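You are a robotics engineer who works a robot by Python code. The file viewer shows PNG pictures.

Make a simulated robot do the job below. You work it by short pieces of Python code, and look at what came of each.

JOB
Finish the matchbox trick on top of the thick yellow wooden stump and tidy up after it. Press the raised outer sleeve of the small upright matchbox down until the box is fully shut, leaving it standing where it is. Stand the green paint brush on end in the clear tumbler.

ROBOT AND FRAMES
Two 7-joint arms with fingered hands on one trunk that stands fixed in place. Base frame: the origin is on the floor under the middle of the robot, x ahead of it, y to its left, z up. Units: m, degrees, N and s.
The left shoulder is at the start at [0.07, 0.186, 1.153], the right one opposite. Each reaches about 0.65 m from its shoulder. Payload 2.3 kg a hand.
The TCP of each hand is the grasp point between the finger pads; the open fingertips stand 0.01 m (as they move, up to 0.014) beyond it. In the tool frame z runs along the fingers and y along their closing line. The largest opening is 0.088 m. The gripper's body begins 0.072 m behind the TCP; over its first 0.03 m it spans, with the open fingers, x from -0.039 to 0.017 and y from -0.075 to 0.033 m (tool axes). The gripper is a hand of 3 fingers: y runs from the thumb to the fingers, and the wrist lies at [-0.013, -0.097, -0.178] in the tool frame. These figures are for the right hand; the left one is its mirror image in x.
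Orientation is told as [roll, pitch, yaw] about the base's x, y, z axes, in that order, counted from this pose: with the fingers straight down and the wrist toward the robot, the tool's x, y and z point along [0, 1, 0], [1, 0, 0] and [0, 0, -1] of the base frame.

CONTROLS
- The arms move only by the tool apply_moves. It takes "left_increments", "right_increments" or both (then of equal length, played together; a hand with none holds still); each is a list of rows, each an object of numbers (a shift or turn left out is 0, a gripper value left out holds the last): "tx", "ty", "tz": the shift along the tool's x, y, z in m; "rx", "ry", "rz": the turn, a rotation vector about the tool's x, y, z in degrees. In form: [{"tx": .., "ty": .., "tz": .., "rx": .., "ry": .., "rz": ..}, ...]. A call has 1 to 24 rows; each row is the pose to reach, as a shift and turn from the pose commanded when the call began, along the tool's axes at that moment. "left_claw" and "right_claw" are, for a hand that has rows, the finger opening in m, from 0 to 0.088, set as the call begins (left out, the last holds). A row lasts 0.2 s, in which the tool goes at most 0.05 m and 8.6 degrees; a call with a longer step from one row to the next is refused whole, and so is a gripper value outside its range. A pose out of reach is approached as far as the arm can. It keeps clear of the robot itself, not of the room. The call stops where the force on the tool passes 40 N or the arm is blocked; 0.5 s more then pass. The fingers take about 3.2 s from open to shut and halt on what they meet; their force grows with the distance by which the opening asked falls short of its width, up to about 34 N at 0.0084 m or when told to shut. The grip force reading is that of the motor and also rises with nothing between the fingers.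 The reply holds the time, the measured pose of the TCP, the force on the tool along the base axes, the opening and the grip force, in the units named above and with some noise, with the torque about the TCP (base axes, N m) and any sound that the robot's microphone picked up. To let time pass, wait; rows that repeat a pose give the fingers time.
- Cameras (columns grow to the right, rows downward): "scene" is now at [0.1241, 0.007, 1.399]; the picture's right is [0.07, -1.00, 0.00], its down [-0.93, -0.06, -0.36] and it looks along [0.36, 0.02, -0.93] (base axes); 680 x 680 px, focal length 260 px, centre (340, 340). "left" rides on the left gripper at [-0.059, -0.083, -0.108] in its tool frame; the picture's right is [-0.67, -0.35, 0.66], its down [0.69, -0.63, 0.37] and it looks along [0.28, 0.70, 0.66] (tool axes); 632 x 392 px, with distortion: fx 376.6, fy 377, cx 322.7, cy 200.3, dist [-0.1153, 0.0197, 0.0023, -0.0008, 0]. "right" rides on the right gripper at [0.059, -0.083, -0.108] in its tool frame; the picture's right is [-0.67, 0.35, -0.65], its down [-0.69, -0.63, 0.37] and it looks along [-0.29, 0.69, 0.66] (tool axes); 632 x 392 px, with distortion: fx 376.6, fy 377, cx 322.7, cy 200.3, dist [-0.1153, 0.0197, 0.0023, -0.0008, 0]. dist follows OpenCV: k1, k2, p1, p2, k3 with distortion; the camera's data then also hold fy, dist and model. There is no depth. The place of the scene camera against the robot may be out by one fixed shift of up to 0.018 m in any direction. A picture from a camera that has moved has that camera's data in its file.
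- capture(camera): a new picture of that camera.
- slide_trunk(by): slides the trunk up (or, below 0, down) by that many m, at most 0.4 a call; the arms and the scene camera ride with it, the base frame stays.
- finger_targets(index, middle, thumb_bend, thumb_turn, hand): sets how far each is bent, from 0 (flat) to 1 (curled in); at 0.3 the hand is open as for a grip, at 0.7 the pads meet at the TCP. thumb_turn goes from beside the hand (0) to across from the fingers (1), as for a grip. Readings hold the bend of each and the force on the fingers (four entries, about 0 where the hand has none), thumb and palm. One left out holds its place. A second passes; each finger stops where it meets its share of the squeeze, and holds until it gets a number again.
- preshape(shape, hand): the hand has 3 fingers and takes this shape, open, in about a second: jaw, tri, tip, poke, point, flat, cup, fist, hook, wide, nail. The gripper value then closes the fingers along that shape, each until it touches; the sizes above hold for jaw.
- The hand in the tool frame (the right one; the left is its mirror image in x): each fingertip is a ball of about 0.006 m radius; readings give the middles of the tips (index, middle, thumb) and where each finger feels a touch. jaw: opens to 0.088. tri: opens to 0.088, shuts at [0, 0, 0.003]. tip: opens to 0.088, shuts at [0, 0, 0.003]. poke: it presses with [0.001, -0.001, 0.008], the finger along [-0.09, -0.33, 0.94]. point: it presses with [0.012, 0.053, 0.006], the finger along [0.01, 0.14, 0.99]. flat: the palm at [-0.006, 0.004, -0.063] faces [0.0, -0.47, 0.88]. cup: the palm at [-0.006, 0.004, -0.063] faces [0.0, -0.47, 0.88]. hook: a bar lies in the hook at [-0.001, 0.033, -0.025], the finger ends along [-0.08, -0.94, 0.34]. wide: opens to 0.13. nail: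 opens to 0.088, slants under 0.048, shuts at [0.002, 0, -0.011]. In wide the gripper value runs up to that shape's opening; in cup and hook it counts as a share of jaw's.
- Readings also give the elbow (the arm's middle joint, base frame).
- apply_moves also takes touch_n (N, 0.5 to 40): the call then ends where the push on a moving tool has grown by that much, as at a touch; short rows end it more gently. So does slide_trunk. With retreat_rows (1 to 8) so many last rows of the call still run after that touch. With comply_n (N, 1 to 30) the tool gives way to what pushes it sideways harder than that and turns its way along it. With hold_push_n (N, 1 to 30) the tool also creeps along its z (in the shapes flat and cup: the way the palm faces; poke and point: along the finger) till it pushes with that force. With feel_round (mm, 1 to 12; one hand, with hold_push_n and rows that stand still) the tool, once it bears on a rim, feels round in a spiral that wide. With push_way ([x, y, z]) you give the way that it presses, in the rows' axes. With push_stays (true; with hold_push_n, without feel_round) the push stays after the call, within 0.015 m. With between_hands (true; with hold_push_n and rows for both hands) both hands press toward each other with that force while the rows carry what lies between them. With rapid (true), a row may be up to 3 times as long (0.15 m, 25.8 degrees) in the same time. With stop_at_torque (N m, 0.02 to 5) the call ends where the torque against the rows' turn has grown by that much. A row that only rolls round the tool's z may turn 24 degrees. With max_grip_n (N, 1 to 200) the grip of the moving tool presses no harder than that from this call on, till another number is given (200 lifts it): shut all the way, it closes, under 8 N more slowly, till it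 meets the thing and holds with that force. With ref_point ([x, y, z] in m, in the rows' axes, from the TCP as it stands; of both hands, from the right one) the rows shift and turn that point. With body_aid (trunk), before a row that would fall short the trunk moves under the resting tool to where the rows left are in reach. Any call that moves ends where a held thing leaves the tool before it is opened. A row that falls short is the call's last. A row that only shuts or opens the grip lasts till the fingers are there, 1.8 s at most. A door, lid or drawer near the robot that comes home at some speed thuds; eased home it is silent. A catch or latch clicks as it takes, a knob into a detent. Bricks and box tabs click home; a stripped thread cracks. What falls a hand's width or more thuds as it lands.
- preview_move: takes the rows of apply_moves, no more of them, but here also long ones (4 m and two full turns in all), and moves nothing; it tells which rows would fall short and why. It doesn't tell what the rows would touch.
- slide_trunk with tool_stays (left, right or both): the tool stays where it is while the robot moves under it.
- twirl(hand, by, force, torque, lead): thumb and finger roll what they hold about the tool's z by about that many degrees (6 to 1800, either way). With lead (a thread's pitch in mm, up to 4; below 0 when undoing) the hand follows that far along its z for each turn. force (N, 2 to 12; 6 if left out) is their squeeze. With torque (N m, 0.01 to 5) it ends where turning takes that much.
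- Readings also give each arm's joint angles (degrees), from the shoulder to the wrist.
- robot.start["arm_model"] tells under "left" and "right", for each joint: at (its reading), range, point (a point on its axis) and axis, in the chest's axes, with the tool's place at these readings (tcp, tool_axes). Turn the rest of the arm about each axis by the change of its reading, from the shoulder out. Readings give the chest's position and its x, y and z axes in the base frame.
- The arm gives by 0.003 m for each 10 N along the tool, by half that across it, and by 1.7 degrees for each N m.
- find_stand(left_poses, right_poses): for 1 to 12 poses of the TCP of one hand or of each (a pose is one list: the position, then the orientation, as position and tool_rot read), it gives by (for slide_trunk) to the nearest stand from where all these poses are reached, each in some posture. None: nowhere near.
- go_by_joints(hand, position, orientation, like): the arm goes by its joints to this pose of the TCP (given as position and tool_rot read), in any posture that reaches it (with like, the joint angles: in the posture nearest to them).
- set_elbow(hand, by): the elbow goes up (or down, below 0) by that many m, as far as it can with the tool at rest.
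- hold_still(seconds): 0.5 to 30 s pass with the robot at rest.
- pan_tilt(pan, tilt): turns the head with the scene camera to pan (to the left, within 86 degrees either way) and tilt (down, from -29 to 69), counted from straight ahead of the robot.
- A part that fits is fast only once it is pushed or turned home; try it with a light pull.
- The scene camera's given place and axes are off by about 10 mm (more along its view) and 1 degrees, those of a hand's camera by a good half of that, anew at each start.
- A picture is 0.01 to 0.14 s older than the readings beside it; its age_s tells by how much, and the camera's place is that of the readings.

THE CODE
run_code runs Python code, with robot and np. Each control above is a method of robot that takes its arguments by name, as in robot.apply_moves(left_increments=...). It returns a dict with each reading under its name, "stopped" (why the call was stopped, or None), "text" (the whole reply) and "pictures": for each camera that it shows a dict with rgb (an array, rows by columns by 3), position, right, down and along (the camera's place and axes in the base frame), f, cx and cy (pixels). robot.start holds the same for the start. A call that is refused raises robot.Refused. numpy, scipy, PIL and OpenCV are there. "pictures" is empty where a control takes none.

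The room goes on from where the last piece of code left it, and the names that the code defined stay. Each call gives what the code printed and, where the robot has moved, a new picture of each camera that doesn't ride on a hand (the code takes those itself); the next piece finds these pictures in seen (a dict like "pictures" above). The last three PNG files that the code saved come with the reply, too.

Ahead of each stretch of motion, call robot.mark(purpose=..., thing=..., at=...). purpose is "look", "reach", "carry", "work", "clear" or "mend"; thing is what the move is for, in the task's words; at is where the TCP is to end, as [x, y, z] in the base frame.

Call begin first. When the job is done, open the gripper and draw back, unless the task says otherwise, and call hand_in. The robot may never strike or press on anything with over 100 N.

Request:
begin()

```text
The code runs in /workdir/runs/start0.
t: 0.0
left_position: [0.2541, 0.251, 0.8351]
left_tool_rot: [-0.1, 0.1, -0.1]
left_contact_force: [0.2, 0.2, 0.6]
left_ft_torque: [0.0, -0.01, -0.01]
left_finger_gap: 0.0873
left_finger_force: 0.0
left_shape: jaw
left_bend: [0.3, 0.3, 0.3, 0.97]
left_finger forces: [0.0, 0.0, 0.0, 0.0, 0.1, 0.0]
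left_fingertips: [[-0.0049, 0.0492, 0.0022], [0.0088, 0.0503, 0.0032], [-0.0002, -0.0502, 0.0005]]
left_joint angles: [101.6, 13.2, -22.4, 144.5, -26.0, 83.1, 1.7]
left_elbow: [0.2923, 0.2464, 1.1746]
right_position: [0.3946, -0.0048, 0.9079]
right_tool_rot: [-0.1, 0.0, 0.0]
right_contact_force: [1.0, -0.6, 0.4]
right_ft_torque: [-0.02, 0.03, 0.02]
right_finger_gap: 0.0877
right_finger_force: 0.0
right_shape: jaw
right_bend: [0.3, 0.3, 0.3, 0.97]
right_finger forces: [0.1, 0.1, 0.0, 0.0, 0.0, 0.0]
right_fingertips: [[0.0056, 0.0486, 0.0017], [-0.0086, 0.05, 0.0034], [-0.0004, -0.0502, 0.001]]
right_joint angles: [120.3, -4.7, 42.1, 111.5, 60.6, 50.6, -50.0]
right_elbow: [0.2725, -0.1513, 1.252]
trunk travel left (down, up): [-0.711, 0.129]
chest position: [0.0053, 0.0012, 1.1536]
chest axes: [[1.0, 0.0, -0.0045], [0.0, 1.0, -0.0016], [0.0045, 0.0016, 1.0]]
head pan, tilt: [4.0, 68.8]
at 0 s; pictures: scene
```

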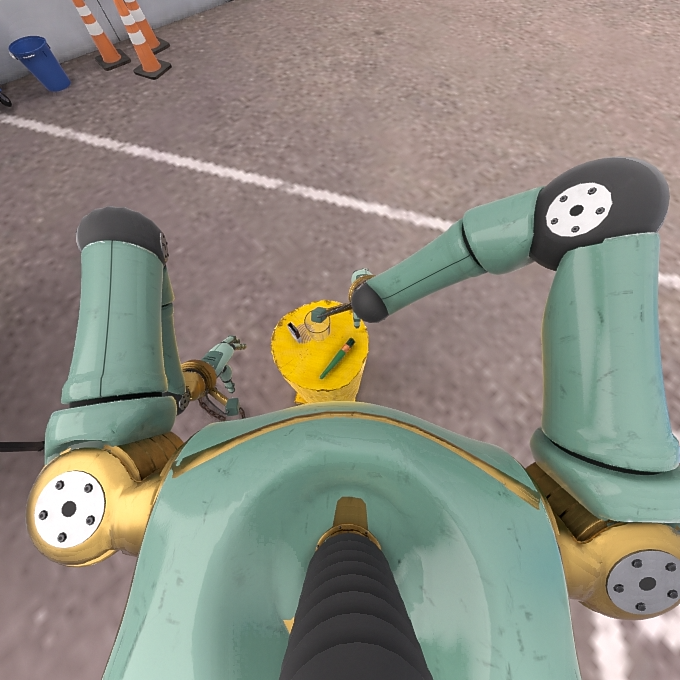

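```python
from PIL import Image
import cv2
print(robot.start.keys())
print(robot.start['arm_model'])
P={}
for c in ['scene','left','right']:
    r=robot.capture(camera=c)
    p=r['pictures'][c]; P[c]=p
    print(c,{k:v for k,v in p.items() if k!='rgb'})
def crop(p,box,s,name):
    im=Image.fromarray(p['rgb'].astype(np.uint8)).crop(box)
    im=im.resize((im.width*s,im.height*s),Image.BICUBIC); im.save(name)
crop(P['scene'],(255,270,395,410),7,'a.png')
crop(P['left'],(0,0,632,392),2,'l.png')
crop(P['right'],(0,0,632,392),2,'r.png')
```

```text
dict_keys(['stopped', 'text', 't', 'left_position', 'left_tool_rot', 'left_contact_force', 'left_ft_torque', 'left_finger_gap', 'left_finger_force', 'left_shape', 'left_bend', 'left_finger forces', 'left_fingertips', 'left_joint angles', 'left_elbow', 'right_position', 'right_tool_rot', 'right_contact_force', 'right_ft_torque', 'right_finger_gap', 'right_finger_force', 'right_shape', 'right_bend', 'right_finger forces', 'right_fingertips', 'right_joint angles', 'right_elbow', 'trunk travel left (down, up)', 'chest position', 'chest axes', 'head pan, tilt', 'pictures', 'arm_model'])
{'left': {'at': [101.62, 13.21, -22.35, 144.48, -25.98, 83.06, 1.67], 'range': [[-66.0, 170.0], [-23.0, 147.0], [-147.0, 147.0], [2.0, 144.0], [-164.0, 164.0], [-115.0, 115.0], [-172.0, 172.0]], 'point': [[0.0648, 0.1303, 0.0002], [0.0648, 0.184, 0.0003], [0.1302, 0.1997, 0.0141], [0.2852, 0.2448, 0.025], [0.2517, 0.2569, -0.0369], [0.1491, 0.2612, -0.1373], [0.1825, 0.2613, -0.1809]], 'axis': [[0.0, -1.0, -0.0016], [-0.2058, -0.0016, 0.9786], [-0.9527, -0.2283, -0.2007], [-0.2852, 0.8998, 0.3302], [0.7143, -0.0302, 0.6992], [-0.0236, -0.9995, -0.019], [-0.6081, -0.0007, 0.7938]], 'slides': [False, False, False, False, False, False, False], 'tcp': [0.2473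, 0.2487, -0.3144], 'tool_axes': [[0.0005, 1.0, 0.0013], [1.0, -0.0005, 0.0079], [0.0079, 0.0013, -1.0]]}, 'right': {'at': [120.25, -4.68, 42.14, 111.52, 60.56, 50.63, -49.96], 'range': [[-66.0, 170.0], [-23.0, 147.0], [-147.0, 147.0], [2.0, 144.0], [-164.0, 164.0], [-115.0, 115.0], [-172.0, 172.0]], 'point': [[0.0648, -0.1341, -0.0002], [0.0648, -0.1878, -0.0003], [0.1237, -0.1823, 0.0345], [0.2688, -0.1539, 0.1002], [0.2894, -0.1064, 0.051], [0.2882, -0.0212, -0.0646], [0.3217, -0.0211, -0.1082]], 'axis': [[0.0, -1.0, -0.0016], [0.5077, 0.0014, -0.8615], [0.8586, 0.0808, 0.5062], [-0.3928, 0.7382, 0.5485], [-0.0086, 0.5934, -0.8048], [-0.6078, -0.6422, -0.467], [0.6083, 0.0014, -0.7937]], 'slides': [False, False, False, False, False, False, False], 'tcp': [0.3865, -0.0082, -0.2416], 'tool_axes': [[0.0003, 1.0, 0.002], [1.0, -0.0003, 0.0082], [0.0082, 0.002, -1.0]]}}
scene {'position': array([0.1241, 0.007 , 1.399 ]), 'right': array([ 0.069 , -0.9976,  0.0013]), 'down': array([-0.9314, -0.0649, -0.3581]), 'along': array([ 0.3573,  0.0235, -0.9337]), 'f': 259.9, 'cx': 340.0, 'cy': 340.0, 'age_s': 0.106}
left {'position': array([0.1712, 0.1926, 0.9424]), 'right': array([-0.3497, -0.6711, -0.6538]), 'down': array([-0.6292,  0.6852, -0.3669]), 'along': array([ 0.6942,  0.2831, -0.6618]), 'f': 376.6, 'cx': 322.7, 'cy': 200.3, 'fy': 377.0, 'dist': array([-0.1153,  0.0197,  0.0023, -0.0008,  0.    ]), 'model': 'radial', 'age_s': 0.128}
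right {'position': array([0.3121, 0.0544, 1.0156]), 'right': array([ 0.3489, -0.6702,  0.655 ]), 'down': array([-0.6306, -0.685 , -0.365 ]), 'along': array([ 0.6933, -0.2857, -0.6616]), 'f': 376.6, 'cx': 322.7, 'cy': 200.3, 'fy': 377.0, 'dist': array([-0.1153,  0.0197,  0.0023, -0.0008,  0.    ]), 'model': 'radial', 'age_s': 0.099}
at 0 s; pictures: a.png, l.png, r.png
```

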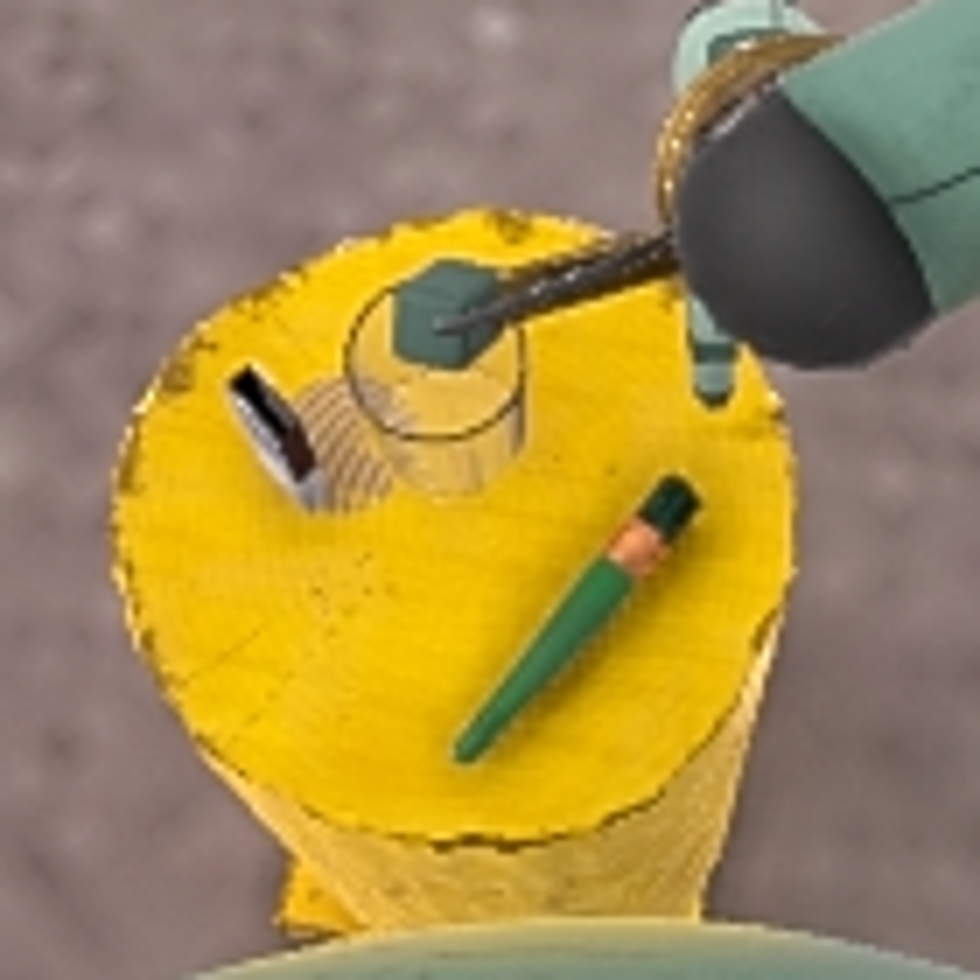

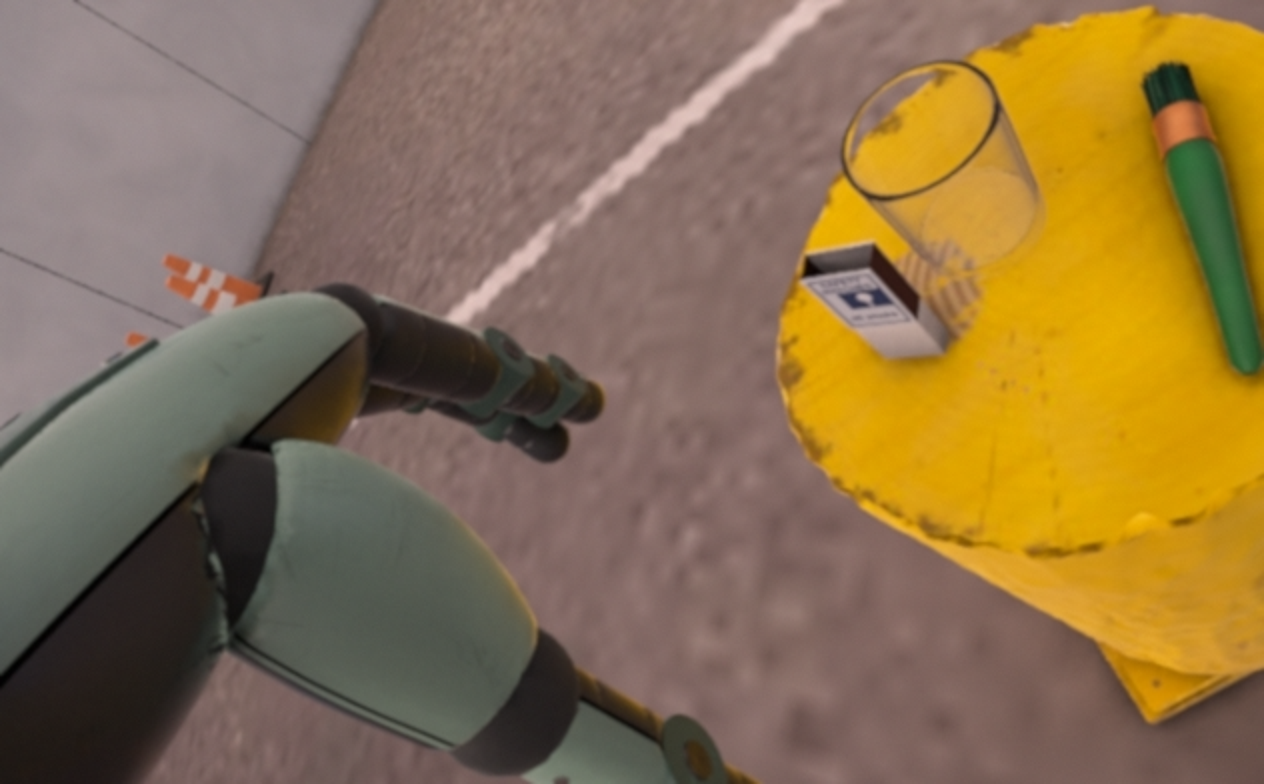

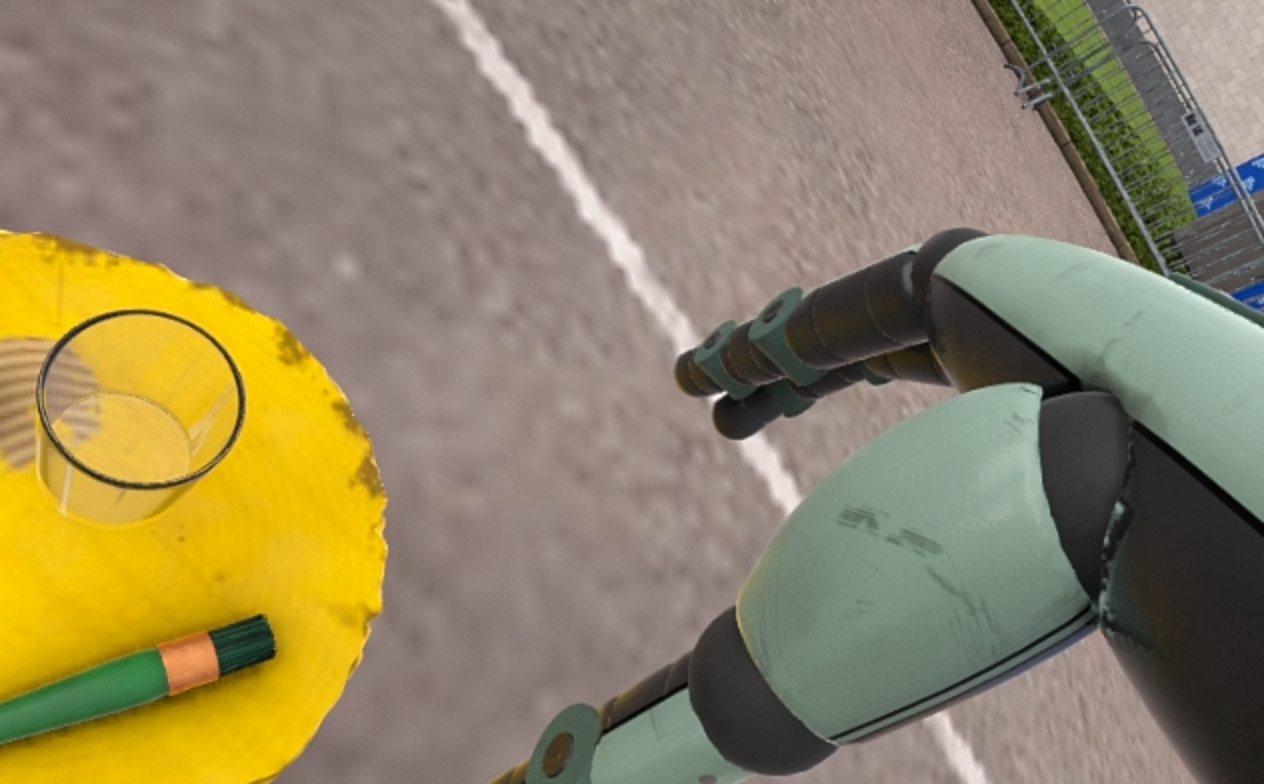

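```python
from PIL import ImageDraw
from scipy.spatial.transform import Rotation as Rot
from scipy.optimize import least_squares
np.set_printoptions(precision=4,suppress=True)
def Kd(p):
    K=np.array([[p['f'],0,p['cx']],[0,p.get('fy',p['f']),p['cy']],[0,0,1.]])
    d=np.array(p.get('dist',np.zeros(5)),float)
    return K,d
def Rc(p): return np.array([p['right'],p['down'],p['along']],float).T
def ray(p,uv):
    K,d=Kd(p)
    n=cv2.undistortPoints(np.array([[uv]],float),K,d)[0,0]
    v=Rc(p)@np.array([n[0],n[1],1]); return np.array(p['position'],float),v/np.linalg.norm(v)
def proj(p,X):
    K,d=Kd(p); X=np.atleast_2d(X).astype(float)
    Xc=(X-p['position'])@Rc(p)
    return cv2.projectPoints(Xc,np.zeros(3),np.zeros(3),K,d)[0][:,0]
def tri(obs):
    A=np.zeros((3,3));b=np.zeros(3);rs=[]
    for p,uv in obs:
        o,v=ray(p,uv);M=np.eye(3)-np.outer(v,v);A+=M;b+=M@o;rs.append((o,M))
    X=np.linalg.solve(A,b)
    return X,[round(np.linalg.norm(M@(X-o))*1000,1) for o,M in rs]
def onz(p,uv,z):
    o,v=ray(p,uv); return o+v*(z-o[2])/v[2]
def zoom(p,box,s,name,pts=None,step=10,lines=None):
    im=Image.fromarray(p['rgb'].astype(np.uint8)).crop(box)
    im=im.resize((im.width*s,im.height*s),Image.BICUBIC)
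    d=ImageDraw.Draw(im)
    f=lambda u,v:((u+.5-box[0])*s,(v+.5-box[1])*s)
    for u in range((box[0]//step+1)*step,box[2],step):
        x,_=f(u,0); d.line([x,0,x,8],fill='red'); d.text((x+2,8),str(u),fill='red')
    for v in range((box[1]//step+1)*step,box[3],step):
        _,y=f(0,v); d.line([0,y,8,y],fill='red'); d.text((10,y-5),str(v),fill='red')
    if pts is not None:
        for u,v in pts:
            x,y=f(u,v); d.ellipse([x-2,y-2,x+2,y+2],fill='cyan')
    if lines is not None:
        for a,b in lines: d.line([f(*a),f(*b)],fill='cyan')
    im.save(name)
zoom(P['left'],(385,100,495,200),10,'a.png')
zoom(P['left'],(400,10,632,200),5,'l.png')
zoom(P['right'],(0,140,200,392),4,'r.png')
```

```text
at 0 s; pictures: a.png, l.png, r.png
```

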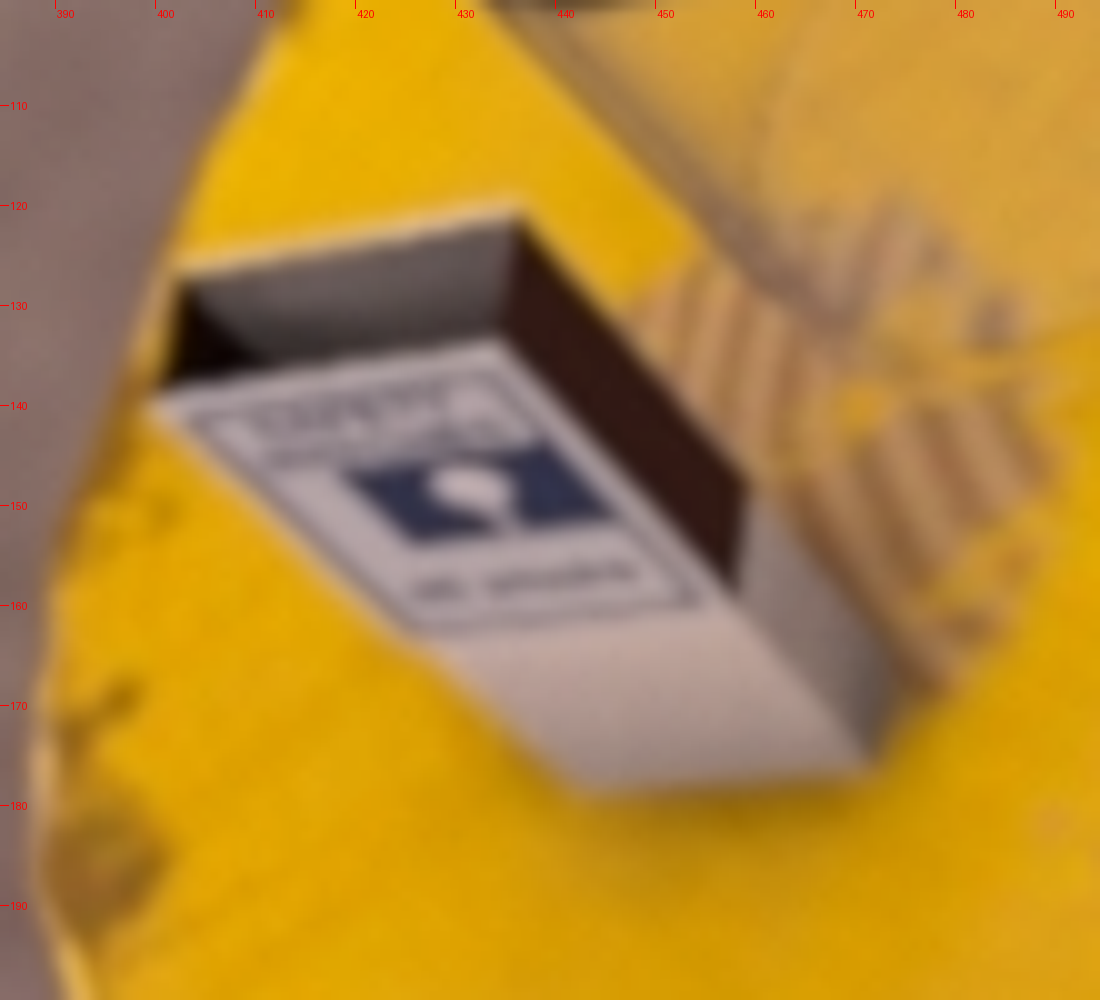

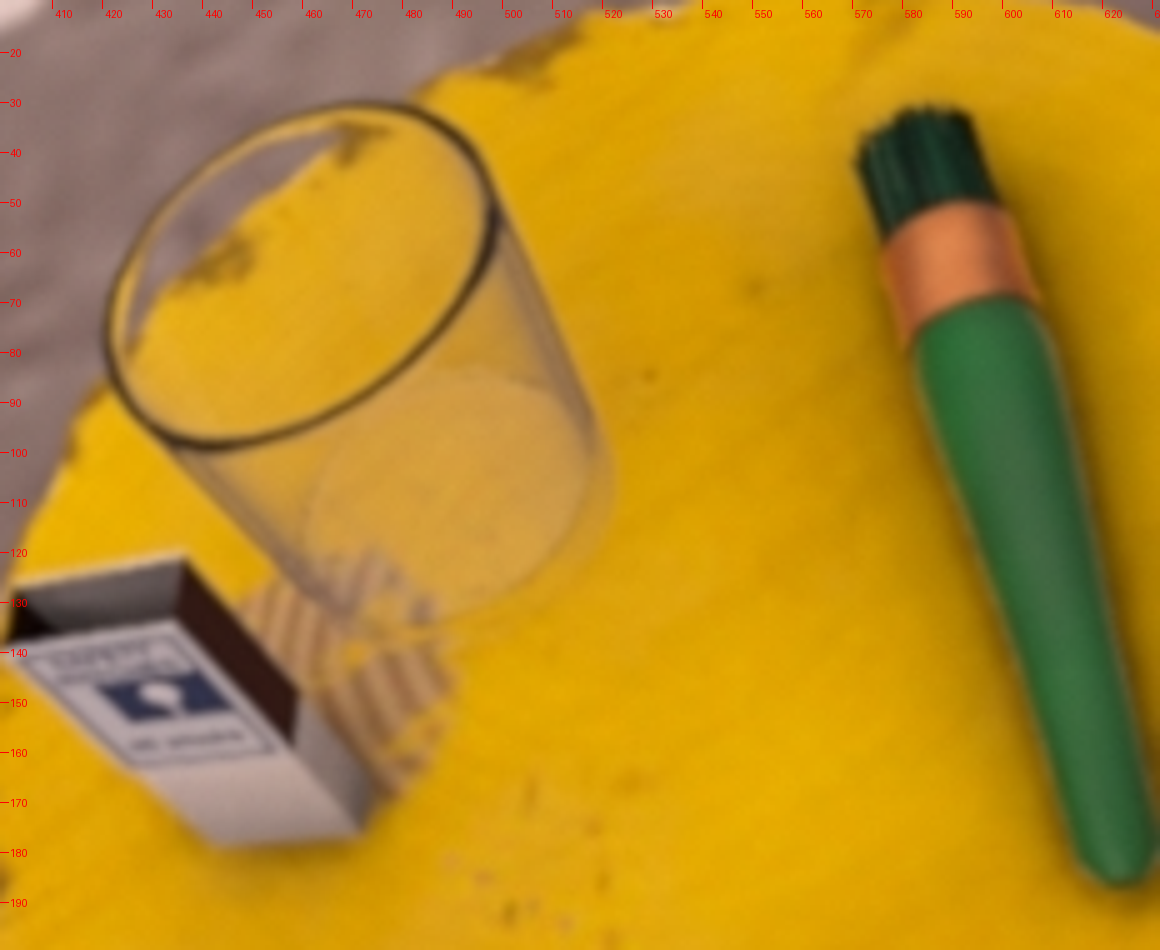

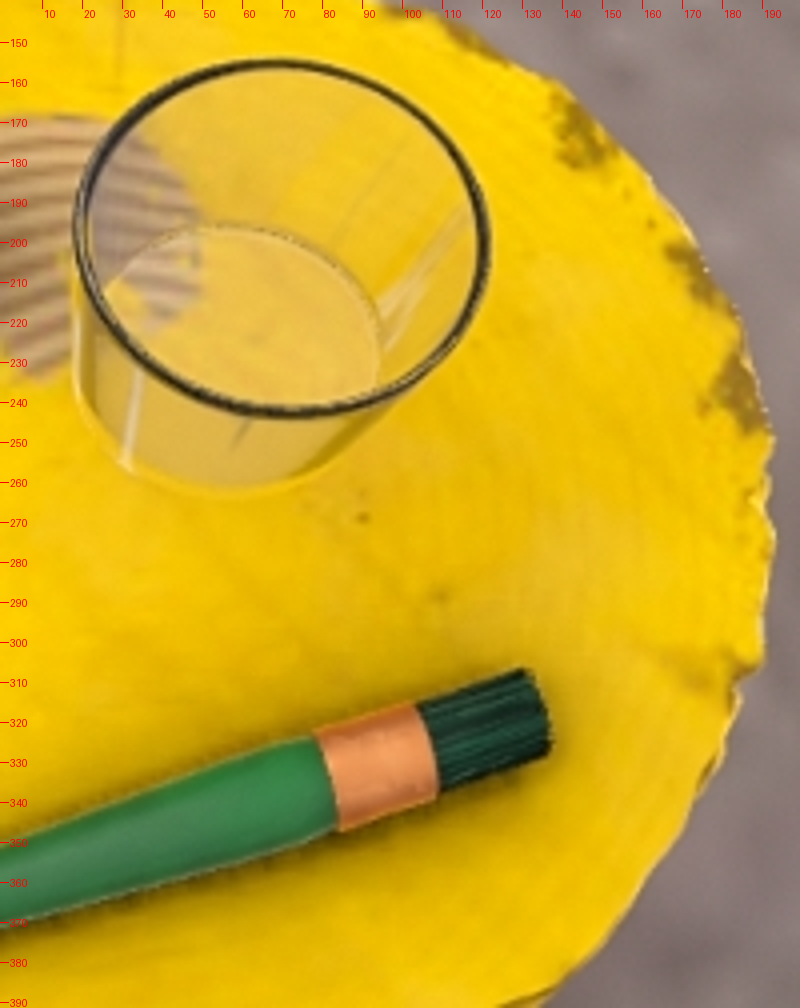

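```python
L,R,S=P['left'],P['right'],P['scene']
s=lambda x,y:(255+x/7-.5,270+y/7-.5)
print('spot1',tri([(L,(529.3,84.7)),(R,(90,268.8))]))
print('spot2',tri([(L,(550.5,67)),(R,(109.5,288))]))
print('spot1',tri([(L,(529.3,84.7)),(R,(90,268.8)),(S,s(556,457))]))
print('spot2',tri([(L,(550.5,67)),(R,(109.5,288)),(S,s(612,468))]))
print('ferrule',tri([(L,(591.5,64.5)),(R,(94,331))]),tri([(L,(591.5,64.5)),(R,(94,331)),(S,s(638,548))]))
print('rim',tri([(L,(459.5,64.5)),(R,(69.5,199))]),tri([(L,(459.5,64.5)),(R,(69.5,199)),(S,s(436,357))]))
print('handle end',tri([(L,(623,183)),(S,s(464,755))]))
print('box top',tri([(L,(418,130)),(S,s(264,403))]))
zoom(S,(280,305,340,355),16,'a.png',step=5)
```

```text
spot1 (array([0.4448, 0.0627, 0.5788]), [np.float64(1.7), np.float64(1.7)])
spot2 (array([0.4419, 0.0342, 0.5788]), [np.float64(1.6), np.float64(1.6)])
spot1 (array([0.4546, 0.057 , 0.5659]), [np.float64(2.5), np.float64(8.2), np.float64(8.9)])
spot2 (array([0.4512, 0.0282, 0.5661]), [np.float64(2.2), np.float64(7.6), np.float64(7.8)])
ferrule (array([0.3963, 0.0196, 0.5958]), [np.float64(2.3), np.float64(2.3)]) (array([0.4039, 0.013 , 0.5842]), [np.float64(2.9), np.float64(7.8), np.float64(8.1)])
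rim (array([0.4494, 0.1136, 0.6731]), [np.float64(0.6), np.float64(0.6)]) (array([0.459 , 0.1094, 0.6642]), [np.float64(2.0), np.float64(8.2), np.float64(9.4)])
handle end (array([0.3127, 0.083 , 0.543 ]), [np.float64(1.2), np.float64(1.2)])
box top (array([0.4455, 0.1822, 0.6512]), [np.float64(4.0), np.float64(4.0)])
at 0 s; pictures: a.png
```

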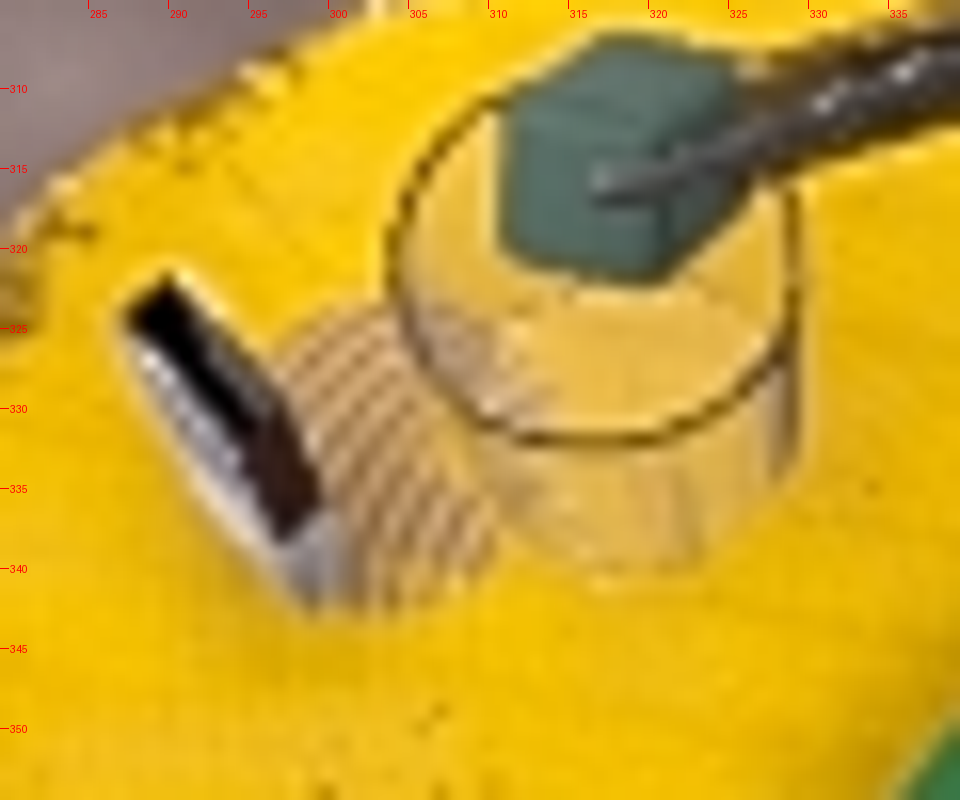

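```python
def boxpts(q,z0):
    cx,cy,yaw,w,t,h,hs=q
    u=np.array([np.cos(yaw),np.sin(yaw),0]); n=np.array([-np.sin(yaw),np.cos(yaw),0]); c=np.array([cx,cy,z0]); Z=np.array([0,0,1.])
    f=lambda a,b,z,i=0:c+a*(w/2-i)*u+b*(t/2-i)*n+z*Z
    return f
obsL=[((1,1,'t'),(399,139.3)),((1,-1,'t'),(402,127)),((-1,-1,'t'),(436.7,120.3)),((-1,1,'t'),(434.2,133.3)),
      ((-1,1,'s'),(458,160.3)),((-1,-1,'s'),(459.7,148)),((1,1,'s'),(426,165)),((1,1,'b'),(442.5,179.3)),((-1,1,'b'),(472,176.5))]
def bp(q,z0,k):
    f=boxpts(q,z0)
    return f(k[0],k[1],{'t':q[5],'s':q[6],'b':0}[k[2]],0.0007 if k[2]=='b' else 0)
for z0 in [0.57,0.58,0.59]:
    r=least_squares(lambda q:np.concatenate([proj(L,bp(q,z0,k))[0]-uv for k,uv in obsL]),[.43,.18,.7,.036,.015,.085,.03])
    print(z0,r.x,np.degrees(r.x[2]),np.abs(r.fun).max())
R0=np.array([[0,1,0],[1,0,0],[0,0,-1.]]).T
def Rt(rpy): return Rot.from_euler('xyz',rpy,degrees=True).as_matrix()@R0
def rpy(Rm): return Rot.from_matrix(Rm@R0.T).as_euler('xyz',degrees=True)
st=robot.start
for h,p,box,n in [('left',L,(230,150,400,392),'l.png'),('right',R,(230,130,420,392),'r.png')]:
    tips=np.array(st[h+'_position'])+np.array(st[h+'_fingertips'])@Rt(st[h+'_tool_rot']).T
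    print(proj(p,tips))
    zoom(p,box,4,n,pts=proj(p,tips))
```

```text
0.57 [0.4334 0.1866 0.793  0.0379 0.0149 0.0975 0.0409] 45.433815038192456 0.9019169083044289
0.58 [0.4263 0.1868 0.793  0.0369 0.0145 0.0949 0.0398] 45.43271082529873 0.8994331042267163
0.59 [0.4193 0.1869 0.7929 0.0359 0.0141 0.0923 0.0387] 45.43154824502227 0.8968090206621468
[[300.8864 187.0495]
 [283.3661 205.9103]
 [388.147  395.0005]]
[[343.7748 187.6071]
 [361.2012 207.3177]
 [257.2055 397.5815]]
at 0 s; pictures: l.png, r.png
```

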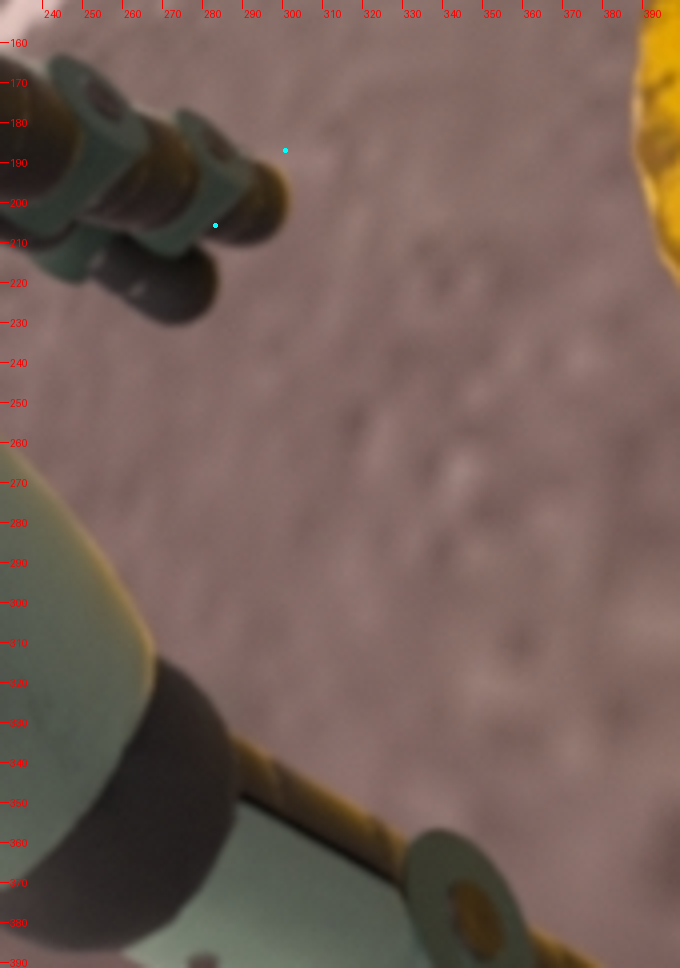

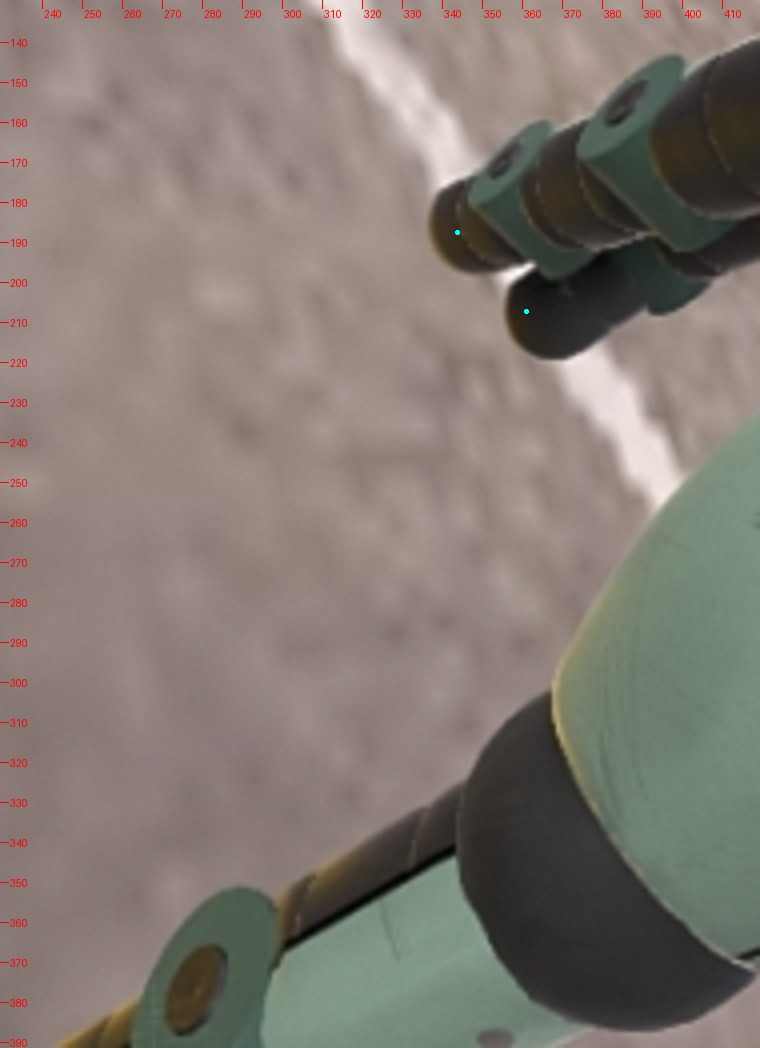

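```python
AM=st['arm_model']
def fk(h,q):
    m=AM[h]; Rm=np.eye(3); t=np.zeros(3); pts=[]
    for i in range(7):
        p=np.array(m['point'][i]); a=np.array(m['axis'][i]); a=a/np.linalg.norm(a)
        pts.append(Rm@p+t)
        Ri=Rot.from_rotvec(a*np.radians(q[i]-m['at'][i])).as_matrix()
        t=Rm@(p-Ri@p)+t; Rm=Rm@Ri
    return Rm@np.array(m['tcp'])+t, Rm@np.array(m['tool_axes']).T, np.array(pts)
def ik(h,pos,Rm,chest,q0):
    rg=np.array(AM[h]['range'],float)
    def f(q):
        p,Rr,_=fk(h,q)
        return np.r_[(p+chest-pos)*100,Rot.from_matrix(Rr@Rm.T).as_rotvec()*20,(q-q0)*0.001]
    r=least_squares(f,np.clip(q0,rg[:,0]+1,rg[:,1]-1),bounds=(rg[:,0],rg[:,1]))
    return r.x,np.linalg.norm(r.fun[:6]),fk(h,r.x)[2]+chest
Ry=lambda a:Rot.from_euler('y',a,degrees=True).as_matrix()
Rz=lambda a:Rot.from_euler('z',a,degrees=True).as_matrix()
Rx=lambda a:Rot.from_euler('x',a,degrees=True).as_matrix()
print(onz(L,(623.5,186),0.586),onz(L,(582,35),0.592),onz(R,(134,317),0.592),onz(R,(0,360),0.59))
poses=[([.426,.185,.72],Rt([0,0,45])),([.426,.185,.64],Rt([0,0,45])),([.385,.03,.592],Rt([0,0,55])@Ry(15))]
for yw in [55,80,100,120]: poses.append(([.449,.114,.80],Rt([0,0,yw])@Ry(-75))); poses.append(([.449,.114,.70],Rt([0,0,yw])@Ry(-75)))
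for dz in [-.12,-.18,-.24]:
    q=np.array(st['right_joint angles']); print(dz)
    for p,Rm in poses:
        q,e,pts=ik('right',np.array(p),Rm,np.array([.005,.001,1.1536+dz]),q)
        print(p,rpy(Rm).round(),q.round(),round(e,3),'elbow',pts[3].round(2),'wrist',pts[5].round(2))
print(robot.find_stand(right_poses=[list(p)+list(rpy(Rm)) for p,Rm in poses[:3]+poses[7:9]])['text'])
```

```text
[0.2942 0.0963 0.586 ] [ 0.4343 -0.0046  0.592 ] [ 0.4291 -0.0049  0.592 ] [0.3313 0.0637 0.59  ]
-0.12
[0.426, 0.185, 0.72] [ 0.  0. 45.] [  65.  -23.   90.   39.   51.   43. -152.] 0.765 elbow [ 0.25 -0.08  0.95] wrist [0.36 0.1  0.9 ]
[0.426, 0.185, 0.64] [ 0.  0. 45.] [  52.  -23.   90.   30.   40.   29. -153.] 2.982 elbow [ 0.23 -0.08  0.91] wrist [0.34 0.08 0.82]
[0.385, 0.03, 0.592] [15.  0. 55.] [  63.    8.   55.   61.   90.    7. -172.] 1.98 elbow [ 0.27 -0.2   0.92] wrist [ 0.35 -0.08  0.77]
[0.449, 0.114, 0.8] [-75.   0.  55.] [  47.  -23.   89.   59.  -31.   80. -167.] 0.124 elbow [ 0.22 -0.08  0.9 ] wrist [0.26 0.13 0.86]
[0.449, 0.114, 0.7] [-75.   0.  55.] [  34.  -23.   90.   40.  -48.   63. -151.] 2.371 elbow [ 0.18 -0.08  0.87] wrist [0.25 0.1  0.77]
[0.449, 0.114, 0.8] [-75.   0.  80.] [  51.   -1.   86.   86.  -27.   62. -172.] 0.0 elbow [ 0.25 -0.16  0.89] wrist [0.27 0.05 0.86]
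[0.449, 0.114, 0.7] [-75.   0.  80.] [  42.   -9.   77.   55.  -47.   51. -146.] 0.001 elbow [ 0.22 -0.13  0.87] wrist [0.27 0.05 0.76]
[0.449, 0.114, 0.8] [-75.   0. 100.] [  66.   11.   73.   92.  -29.   40. -156.] 0.0 elbow [ 0.28 -0.21  0.93] wrist [ 0.3  -0.01  0.86]
[0.449, 0.114, 0.7] [-75.   0. 100.] [  53.    1.   66.   63.  -60.   36. -126.] 0.001 elbow [ 0.25 -0.17  0.89] wrist [ 0.3  -0.01  0.76]
[0.449, 0.114, 0.8] [-75.   0. 120.] [  73.   16.   67.   84.  -78.   17. -105.] 0.001 elbow [ 0.28 -0.23  0.96] wrist [ 0.35 -0.05  0.86]
[0.449, 0.114, 0.7] [-75.   0. 120.] [  62.    0.   50.   52. -100.   36.  -75.] 0.001 elbow [ 0.27 -0.17  0.91] wrist [ 0.35 -0.05  0.76]
-0.18
[0.426, 0.185, 0.72] [ 0.  0. 45.] [  81.  -23.   79.   45.   70.   46. -147.] 0.006 elbow [ 0.27 -0.08  0.94] wrist [0.37 0.11 0.9 ]
[0.426, 0.185, 0.64] [ 0.  0. 45.] [  61.  -23.   90.   37.   48.   40. -153.] 1.19 elbow [ 0.25 -0.08  0.88] wrist [0.36 0.09 0.82]
[0.385, 0.03, 0.592] [15.  0. 55.] [  71.   15.   62.   73.   90.   15. -172.] 0.721 elbow [ 0.28 -0.23  0.89] wrist [ 0.37 -0.08  0.76]
[0.449, 0.114, 0.8] [-75.   0.  55.] [  70.  -23.   77.   71.   -3.   92. -160.] 0.003 elbow [ 0.26 -0.08  0.9 ] wrist [0.26 0.13 0.86]
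[0.449, 0.114, 0.7] [-75.   0.  55.] [  41.  -23.   90.   51.  -39.   73. -161.] 0.767 elbow [ 0.2  -0.08  0.82] wrist [0.25 0.12 0.76]
[0.449, 0.114, 0.8] [-75.   0.  80.] [  66.   -0.   84.   97.  -13.   71. -172.] 0.0 elbow [ 0.28 -0.16  0.88] wrist [0.27 0.05 0.86]
[0.449, 0.114, 0.7] [-75.   0.  80.] [  54.   -4.   74.   77.  -30.   61. -157.] 0.0 elbow [ 0.25 -0.15  0.84] wrist [0.27 0.05 0.76]
[0.449, 0.114, 0.8] [-75.   0. 100.] [  77.   13.   75.  102.  -14.   45. -163.] 0.0 elbow [ 0.29 -0.21  0.92] wrist [ 0.3  -0.01  0.86]
[0.449, 0.114, 0.7] [-75.   0. 100.] [  59.    8.   73.   83.  -40.   37. -149.] 0.0 elbow [ 0.26 -0.2   0.85] wrist [ 0.3  -0.01  0.76]
[0.449, 0.114, 0.8] [-75.   0. 120.] [  78.   20.   76.   95.  -37.   10. -145.] 0.0 elbow [ 0.29 -0.25  0.92] wrist [ 0.35 -0.05  0.86]
[0.449, 0.114, 0.7] [-75.   0. 120.] [ 73.   9.  56.  74. -86.  28. -91.] 0.001 elbow [ 0.28 -0.2   0.89] wrist [ 0.35 -0.05  0.76]
-0.24
[0.426, 0.185, 0.72] [ 0.  0. 45.] [  98.  -22.   71.   50.   90.   45. -146.] 0.002 elbow [ 0.27 -0.08  0.93] wrist [0.37 0.11 0.9 ]
[0.426, 0.185, 0.64] [ 0.  0. 45.] [  72.  -23.   90.   42.   57.   48. -151.] 0.137 elbow [ 0.26 -0.08  0.85] wrist [0.37 0.11 0.82]
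[0.385, 0.03, 0.592] [15.  0. 55.] [  66.   23.   86.   84.   79.   36. -172.] 0.001 elbow [ 0.27 -0.26  0.82] wrist [ 0.38 -0.08  0.76]
[0.449, 0.114, 0.8] [-75.   0.  55.] [  87.  -23.   78.   77.   13.   95. -158.] 0.001 elbow [ 0.27 -0.08  0.9 ] wrist [0.26 0.13 0.86]
[0.449, 0.114, 0.7] [-75.   0.  55.] [  56.  -23.   82.   63.  -19.   86. -164.] 0.003 elbow [ 0.24 -0.08  0.8 ] wrist [0.26 0.13 0.76]
[0.449, 0.114, 0.8] [-75.   0.  80.] [  79.   -0.   85.  103.    1.   76. -172.] 0.0 elbow [ 0.29 -0.16  0.87] wrist [0.27 0.05 0.86]
[0.449, 0.114, 0.7] [-75.   0.  80.] [  66.   -2.   74.   90.  -17.   69. -161.] 0.0 elbow [ 0.28 -0.16  0.82] wrist [0.27 0.05 0.76]
[0.449, 0.114, 0.8] [-75.   0. 100.] [  88.   14.   78.  108.    0.   47. -167.] 0.0 elbow [ 0.3  -0.22  0.9 ] wrist [ 0.3  -0.01  0.86]
[0.449, 0.114, 0.7] [-75.   0. 100.] [  69.   12.   74.   96.  -24.   42. -160.] 0.0 elbow [ 0.28 -0.21  0.83] wrist [ 0.3  -0.01  0.76]
[0.449, 0.114, 0.8] [-75.   0. 120.] [  91.   22.   75.  101.  -15.   11. -155.] 0.0 elbow [ 0.29 -0.25  0.91] wrist [ 0.35 -0.05  0.86]
[0.449, 0.114, 0.7] [-75.   0. 120.] [  63.   20.   87.   88.  -30.    4. -165.] 0.0 elbow [ 0.27 -0.24  0.81] wrist [ 0.35 -0.05  0.76]
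by: -0.3
at 0 s; pictures: scene
```

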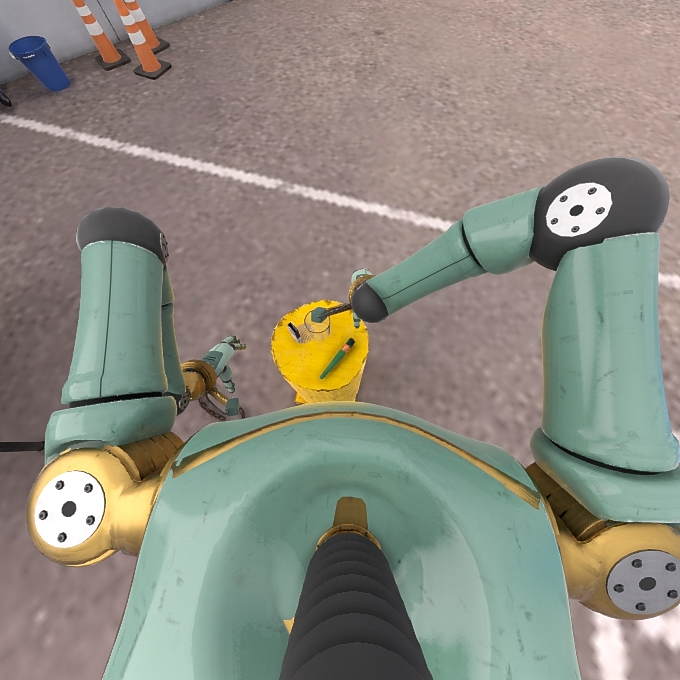

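```python
for h in ['left']:
  for dz in [-.14,-.19]:
    poses=[([.426,.185,.72],Rt([0,0,45])),([.426,.185,.64],Rt([0,0,45])),([.426,.185,.64],Rt([0,0,-45])@Rx(-25)),([.426,.185,.64],Rt([0,0,-45])@Rx(25)),([.385,.03,.592],Rt([0,0,55])),([.385,.03,.592],Rt([0,0,55])@Ry(15))]
    for yw in [55,30,80]: poses.append(([.449,.114,.80],Rt([0,0,yw])@Ry(-80))); poses.append(([.449,.114,.70],Rt([0,0,yw])@Ry(-80)))
    q=np.array(st[h+'_joint angles']); print(dz)
    for p,Rm in poses:
        q,e,pts=ik(h,np.array(p),Rm,np.array([.005,.001,1.1536+dz]),q)
        print(p,rpy(Rm).round(),q.round(),round(e,3),'elbow',pts[3].round(2),'wrist',pts[5].round(2))
```

```text
-0.14
[0.426, 0.185, 0.72] [ 0.  0. 45.] [110.  14.  29. 104.  65.  58. -35.] 0.001 elbow [0.29 0.23 1.07] wrist [0.35 0.13 0.9 ]
[0.426, 0.185, 0.64] [ 0.  0. 45.] [ 92.  10.  27.  89.  57.  55. -30.] 0.0 elbow [0.3  0.21 1.  ] wrist [0.35 0.13 0.82]
[0.426, 0.185, 0.64] [ -0. -25. -45.] [ 79.   6. -24.  75. -53.  79.  19.] 0.001 elbow [0.29 0.22 0.95] wrist [0.32 0.31 0.76]
[0.426, 0.185, 0.64] [  0.  25. -45.] [ 82. -23. -53.  65. -86.  51.  85.] 0.001 elbow [0.28 0.11 0.97] wrist [0.43 0.2  0.84]
[0.385, 0.03, 0.592] [ 0.  0. 55.] [ 71. -23.  30.  52. -98. -67. 148.] 0.001 elbow [0.26 0.09 0.93] wrist [ 0.32 -0.04  0.77]
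[0.385, 0.03, 0.592] [15.  0. 55.] [  49.  -23.   89.   22. -151.  -87.  111.] 1.087 elbow [0.22 0.07 0.88] wrist [ 0.35 -0.06  0.77]
[0.449, 0.114, 0.8] [-80.   0.  55.] [  78.   48.   83.  127. -164.  -80.  172.] 9.758 elbow [0.24 0.34 0.98] wrist [0.29 0.14 0.94]
[0.449, 0.114, 0.7] [-80.   0.  55.] [  70.   40.   78.  107. -164.  -67.  172.] 13.155 elbow [0.25 0.32 0.95] wrist [0.33 0.13 0.87]
[0.449, 0.114, 0.8] [-80.   0.  30.] [  10.   47.  147.  105. -164.   -8.  114.] 2.795 elbow [0.12 0.34 0.85] wrist [0.3  0.24 0.83]
[0.449, 0.114, 0.7] [-80.   0.  30.] [   3.   30.  147.   82. -140.   13.   73.] 0.001 elbow [0.1  0.29 0.81] wrist [0.28 0.22 0.72]
[0.449, 0.114, 0.8] [-80.  -0.  80.] [ -2.  -3. 147. 106. -76.  63. -28.] 0.001 elbow [0.08 0.16 0.79] wrist [0.26 0.05 0.82]
[0.449, 0.114, 0.7] [-80.  -0.  80.] [  2.  -0. 143.  76. -86.  63.   4.] 0.0 elbow [0.1  0.17 0.79] wrist [0.26 0.05 0.72]
-0.19
[0.426, 0.185, 0.72] [ 0.  0. 45.] [118.  19.  34. 109.  70.  63. -43.] 0.001 elbow [0.27 0.25 1.05] wrist [0.35 0.13 0.9 ]
[0.426, 0.185, 0.64] [ 0.  0. 45.] [102.  15.  31.  99.  60.  60. -34.] 0.0 elbow [0.29 0.23 0.99] wrist [0.35 0.13 0.82]
[0.426, 0.185, 0.64] [ -0. -25. -45.] [ 93.   9. -21.  89. -60.  77.  15.] 0.001 elbow [0.3  0.23 0.96] wrist [0.32 0.31 0.76]
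[0.426, 0.185, 0.64] [  0.  25. -45.] [ 97. -23. -42.  75. -96.  50.  84.] 0.001 elbow [0.29 0.11 0.97] wrist [0.43 0.2  0.84]
[0.385, 0.03, 0.592] [ 0.  0. 55.] [ 87. -23.  31.  69. -91. -67. 153.] 0.001 elbow [0.27 0.08 0.93] wrist [ 0.32 -0.04  0.77]
[0.385, 0.03, 0.592] [15.  0. 55.] [  70.  -23.   49.   38. -100.  -87.  122.] 0.002 elbow [0.26 0.08 0.88] wrist [ 0.36 -0.07  0.77]
[0.449, 0.114, 0.8] [-80.   0.  55.] [  82.   50.   85.  134. -164.  -85.  172.] 7.761 elbow [0.23 0.35 0.94] wrist [0.28 0.14 0.92]
[0.449, 0.114, 0.7] [-80.   0.  55.] [  74.   45.   80.  118. -164.  -74.  172.] 11.567 elbow [0.24 0.33 0.91] wrist [0.31 0.14 0.86]
[0.449, 0.114, 0.8] [-80.   0.  30.] [  16.   54.  147.  118. -164.  -22.  123.] 2.607 elbow [0.13 0.36 0.83] wrist [0.3  0.24 0.83]
[0.449, 0.114, 0.7] [-80.   0.  30.] [ 11.  46. 130.  98. -76.  21.  24.] 0.003 elbow [0.12 0.34 0.8 ] wrist [0.28 0.22 0.72]
[0.449, 0.114, 0.8] [-80.  -0.  80.] [  9.   6. 137. 116. -64.  81. -36.] 0.001 elbow [0.12 0.19 0.74] wrist [0.26 0.05 0.82]
[0.449, 0.114, 0.7] [-80.  -0.  80.] [  6.   8. 133.  93. -72.  74.  -9.] 0.0 elbow [0.11 0.2  0.74] wrist [0.26 0.05 0.72]
at 0 s; pictures: none, as the robot has not moved
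```

```python
V=[dict(state=st,**P)]
def snap(cams=('scene','left','right')):
    d={}
    for c in cams:
        r=robot.capture(camera=c); d[c]=r['pictures'][c]
    d['state']=r if 'left_position' in r else cur
    V.append(d); return d
robot.mark(purpose='reach',thing='raised outer sleeve of the matchbox',at=[0.426,0.185,0.72])
cur=robot.slide_trunk(by=-0.115)
print(cur['text'])
d=snap()
print(d['state'].keys())
crop(d['left'],(0,0,632,392),2,'l.png'); crop(d['right'],(0,0,632,392),2,'r.png')
```

```text
t: 1.9
left_position: [0.2533, 0.2514, 0.7214]
left_tool_rot: [-0.1, 0.1, -0.1]
left_contact_force: [-0.4, 0.5, 0.6]
left_ft_torque: [-0.03, -0.01, 0.04]
left_finger_gap: 0.0873
left_finger_force: 0.0
left_shape: jaw
left_bend: [0.3, 0.3, 0.3, 0.97]
left_finger forces: [0.1, 0.0, 0.0, 0.0, 0.0, 0.1]
left_fingertips: [[-0.0049, 0.0492, 0.0022], [0.0088, 0.0503, 0.0032], [-0.0002, -0.0502, 0.0005]]
left_joint angles: [102.1, 13.0, -22.6, 144.8, -26.2, 82.9, 1.9]
left_elbow: [0.2912, 0.2445, 1.0636]
right_position: [0.3945, -0.0065, 0.7943]
right_tool_rot: [-0.1, 0.1, 0.0]
right_contact_force: [-0.1, -0.1, 0.0]
right_ft_torque: [0.0, -0.03, -0.02]
right_finger_gap: 0.0876
right_finger_force: 0.1
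right_shape: jaw
right_bend: [0.3, 0.3, 0.3, 0.97]
right_finger forces: [0.0, 0.0, 0.1, 0.0, 0.0, 0.1]
right_fingertips: [[0.0056, 0.0486, 0.0017], [-0.0086, 0.05, 0.0034], [-0.0004, -0.0502, 0.001]]
right_joint angles: [120.6, -4.6, 42.2, 111.5, 61.0, 50.4, -50.3]
right_elbow: [0.2741, -0.1526, 1.1386]
trunk travel left (down, up): [-0.596, 0.244]
chest position: [0.0043, 0.002, 1.0375]
chest axes: [[1.0, 0.0, -0.0043], [0.0, 1.0, -0.0015], [0.0043, 0.0015, 1.0]]
head pan, tilt: [4.0, 68.8]
dict_keys(['stopped', 'text', 't', 'left_position', 'left_tool_rot', 'left_contact_force', 'left_ft_torque', 'left_finger_gap', 'left_finger_force', 'left_shape', 'left_bend', 'left_finger forces', 'left_fingertips', 'left_joint angles', 'left_elbow', 'right_position', 'right_tool_rot', 'right_contact_force', 'right_ft_torque', 'right_finger_gap', 'right_finger_force', 'right_shape', 'right_bend', 'right_finger forces', 'right_fingertips', 'right_joint angles', 'right_elbow', 'trunk travel left (down, up)', 'chest position', 'chest axes', 'head pan, tilt', 'pictures'])
at 2 s; pictures: scene, l.png, r.png
```

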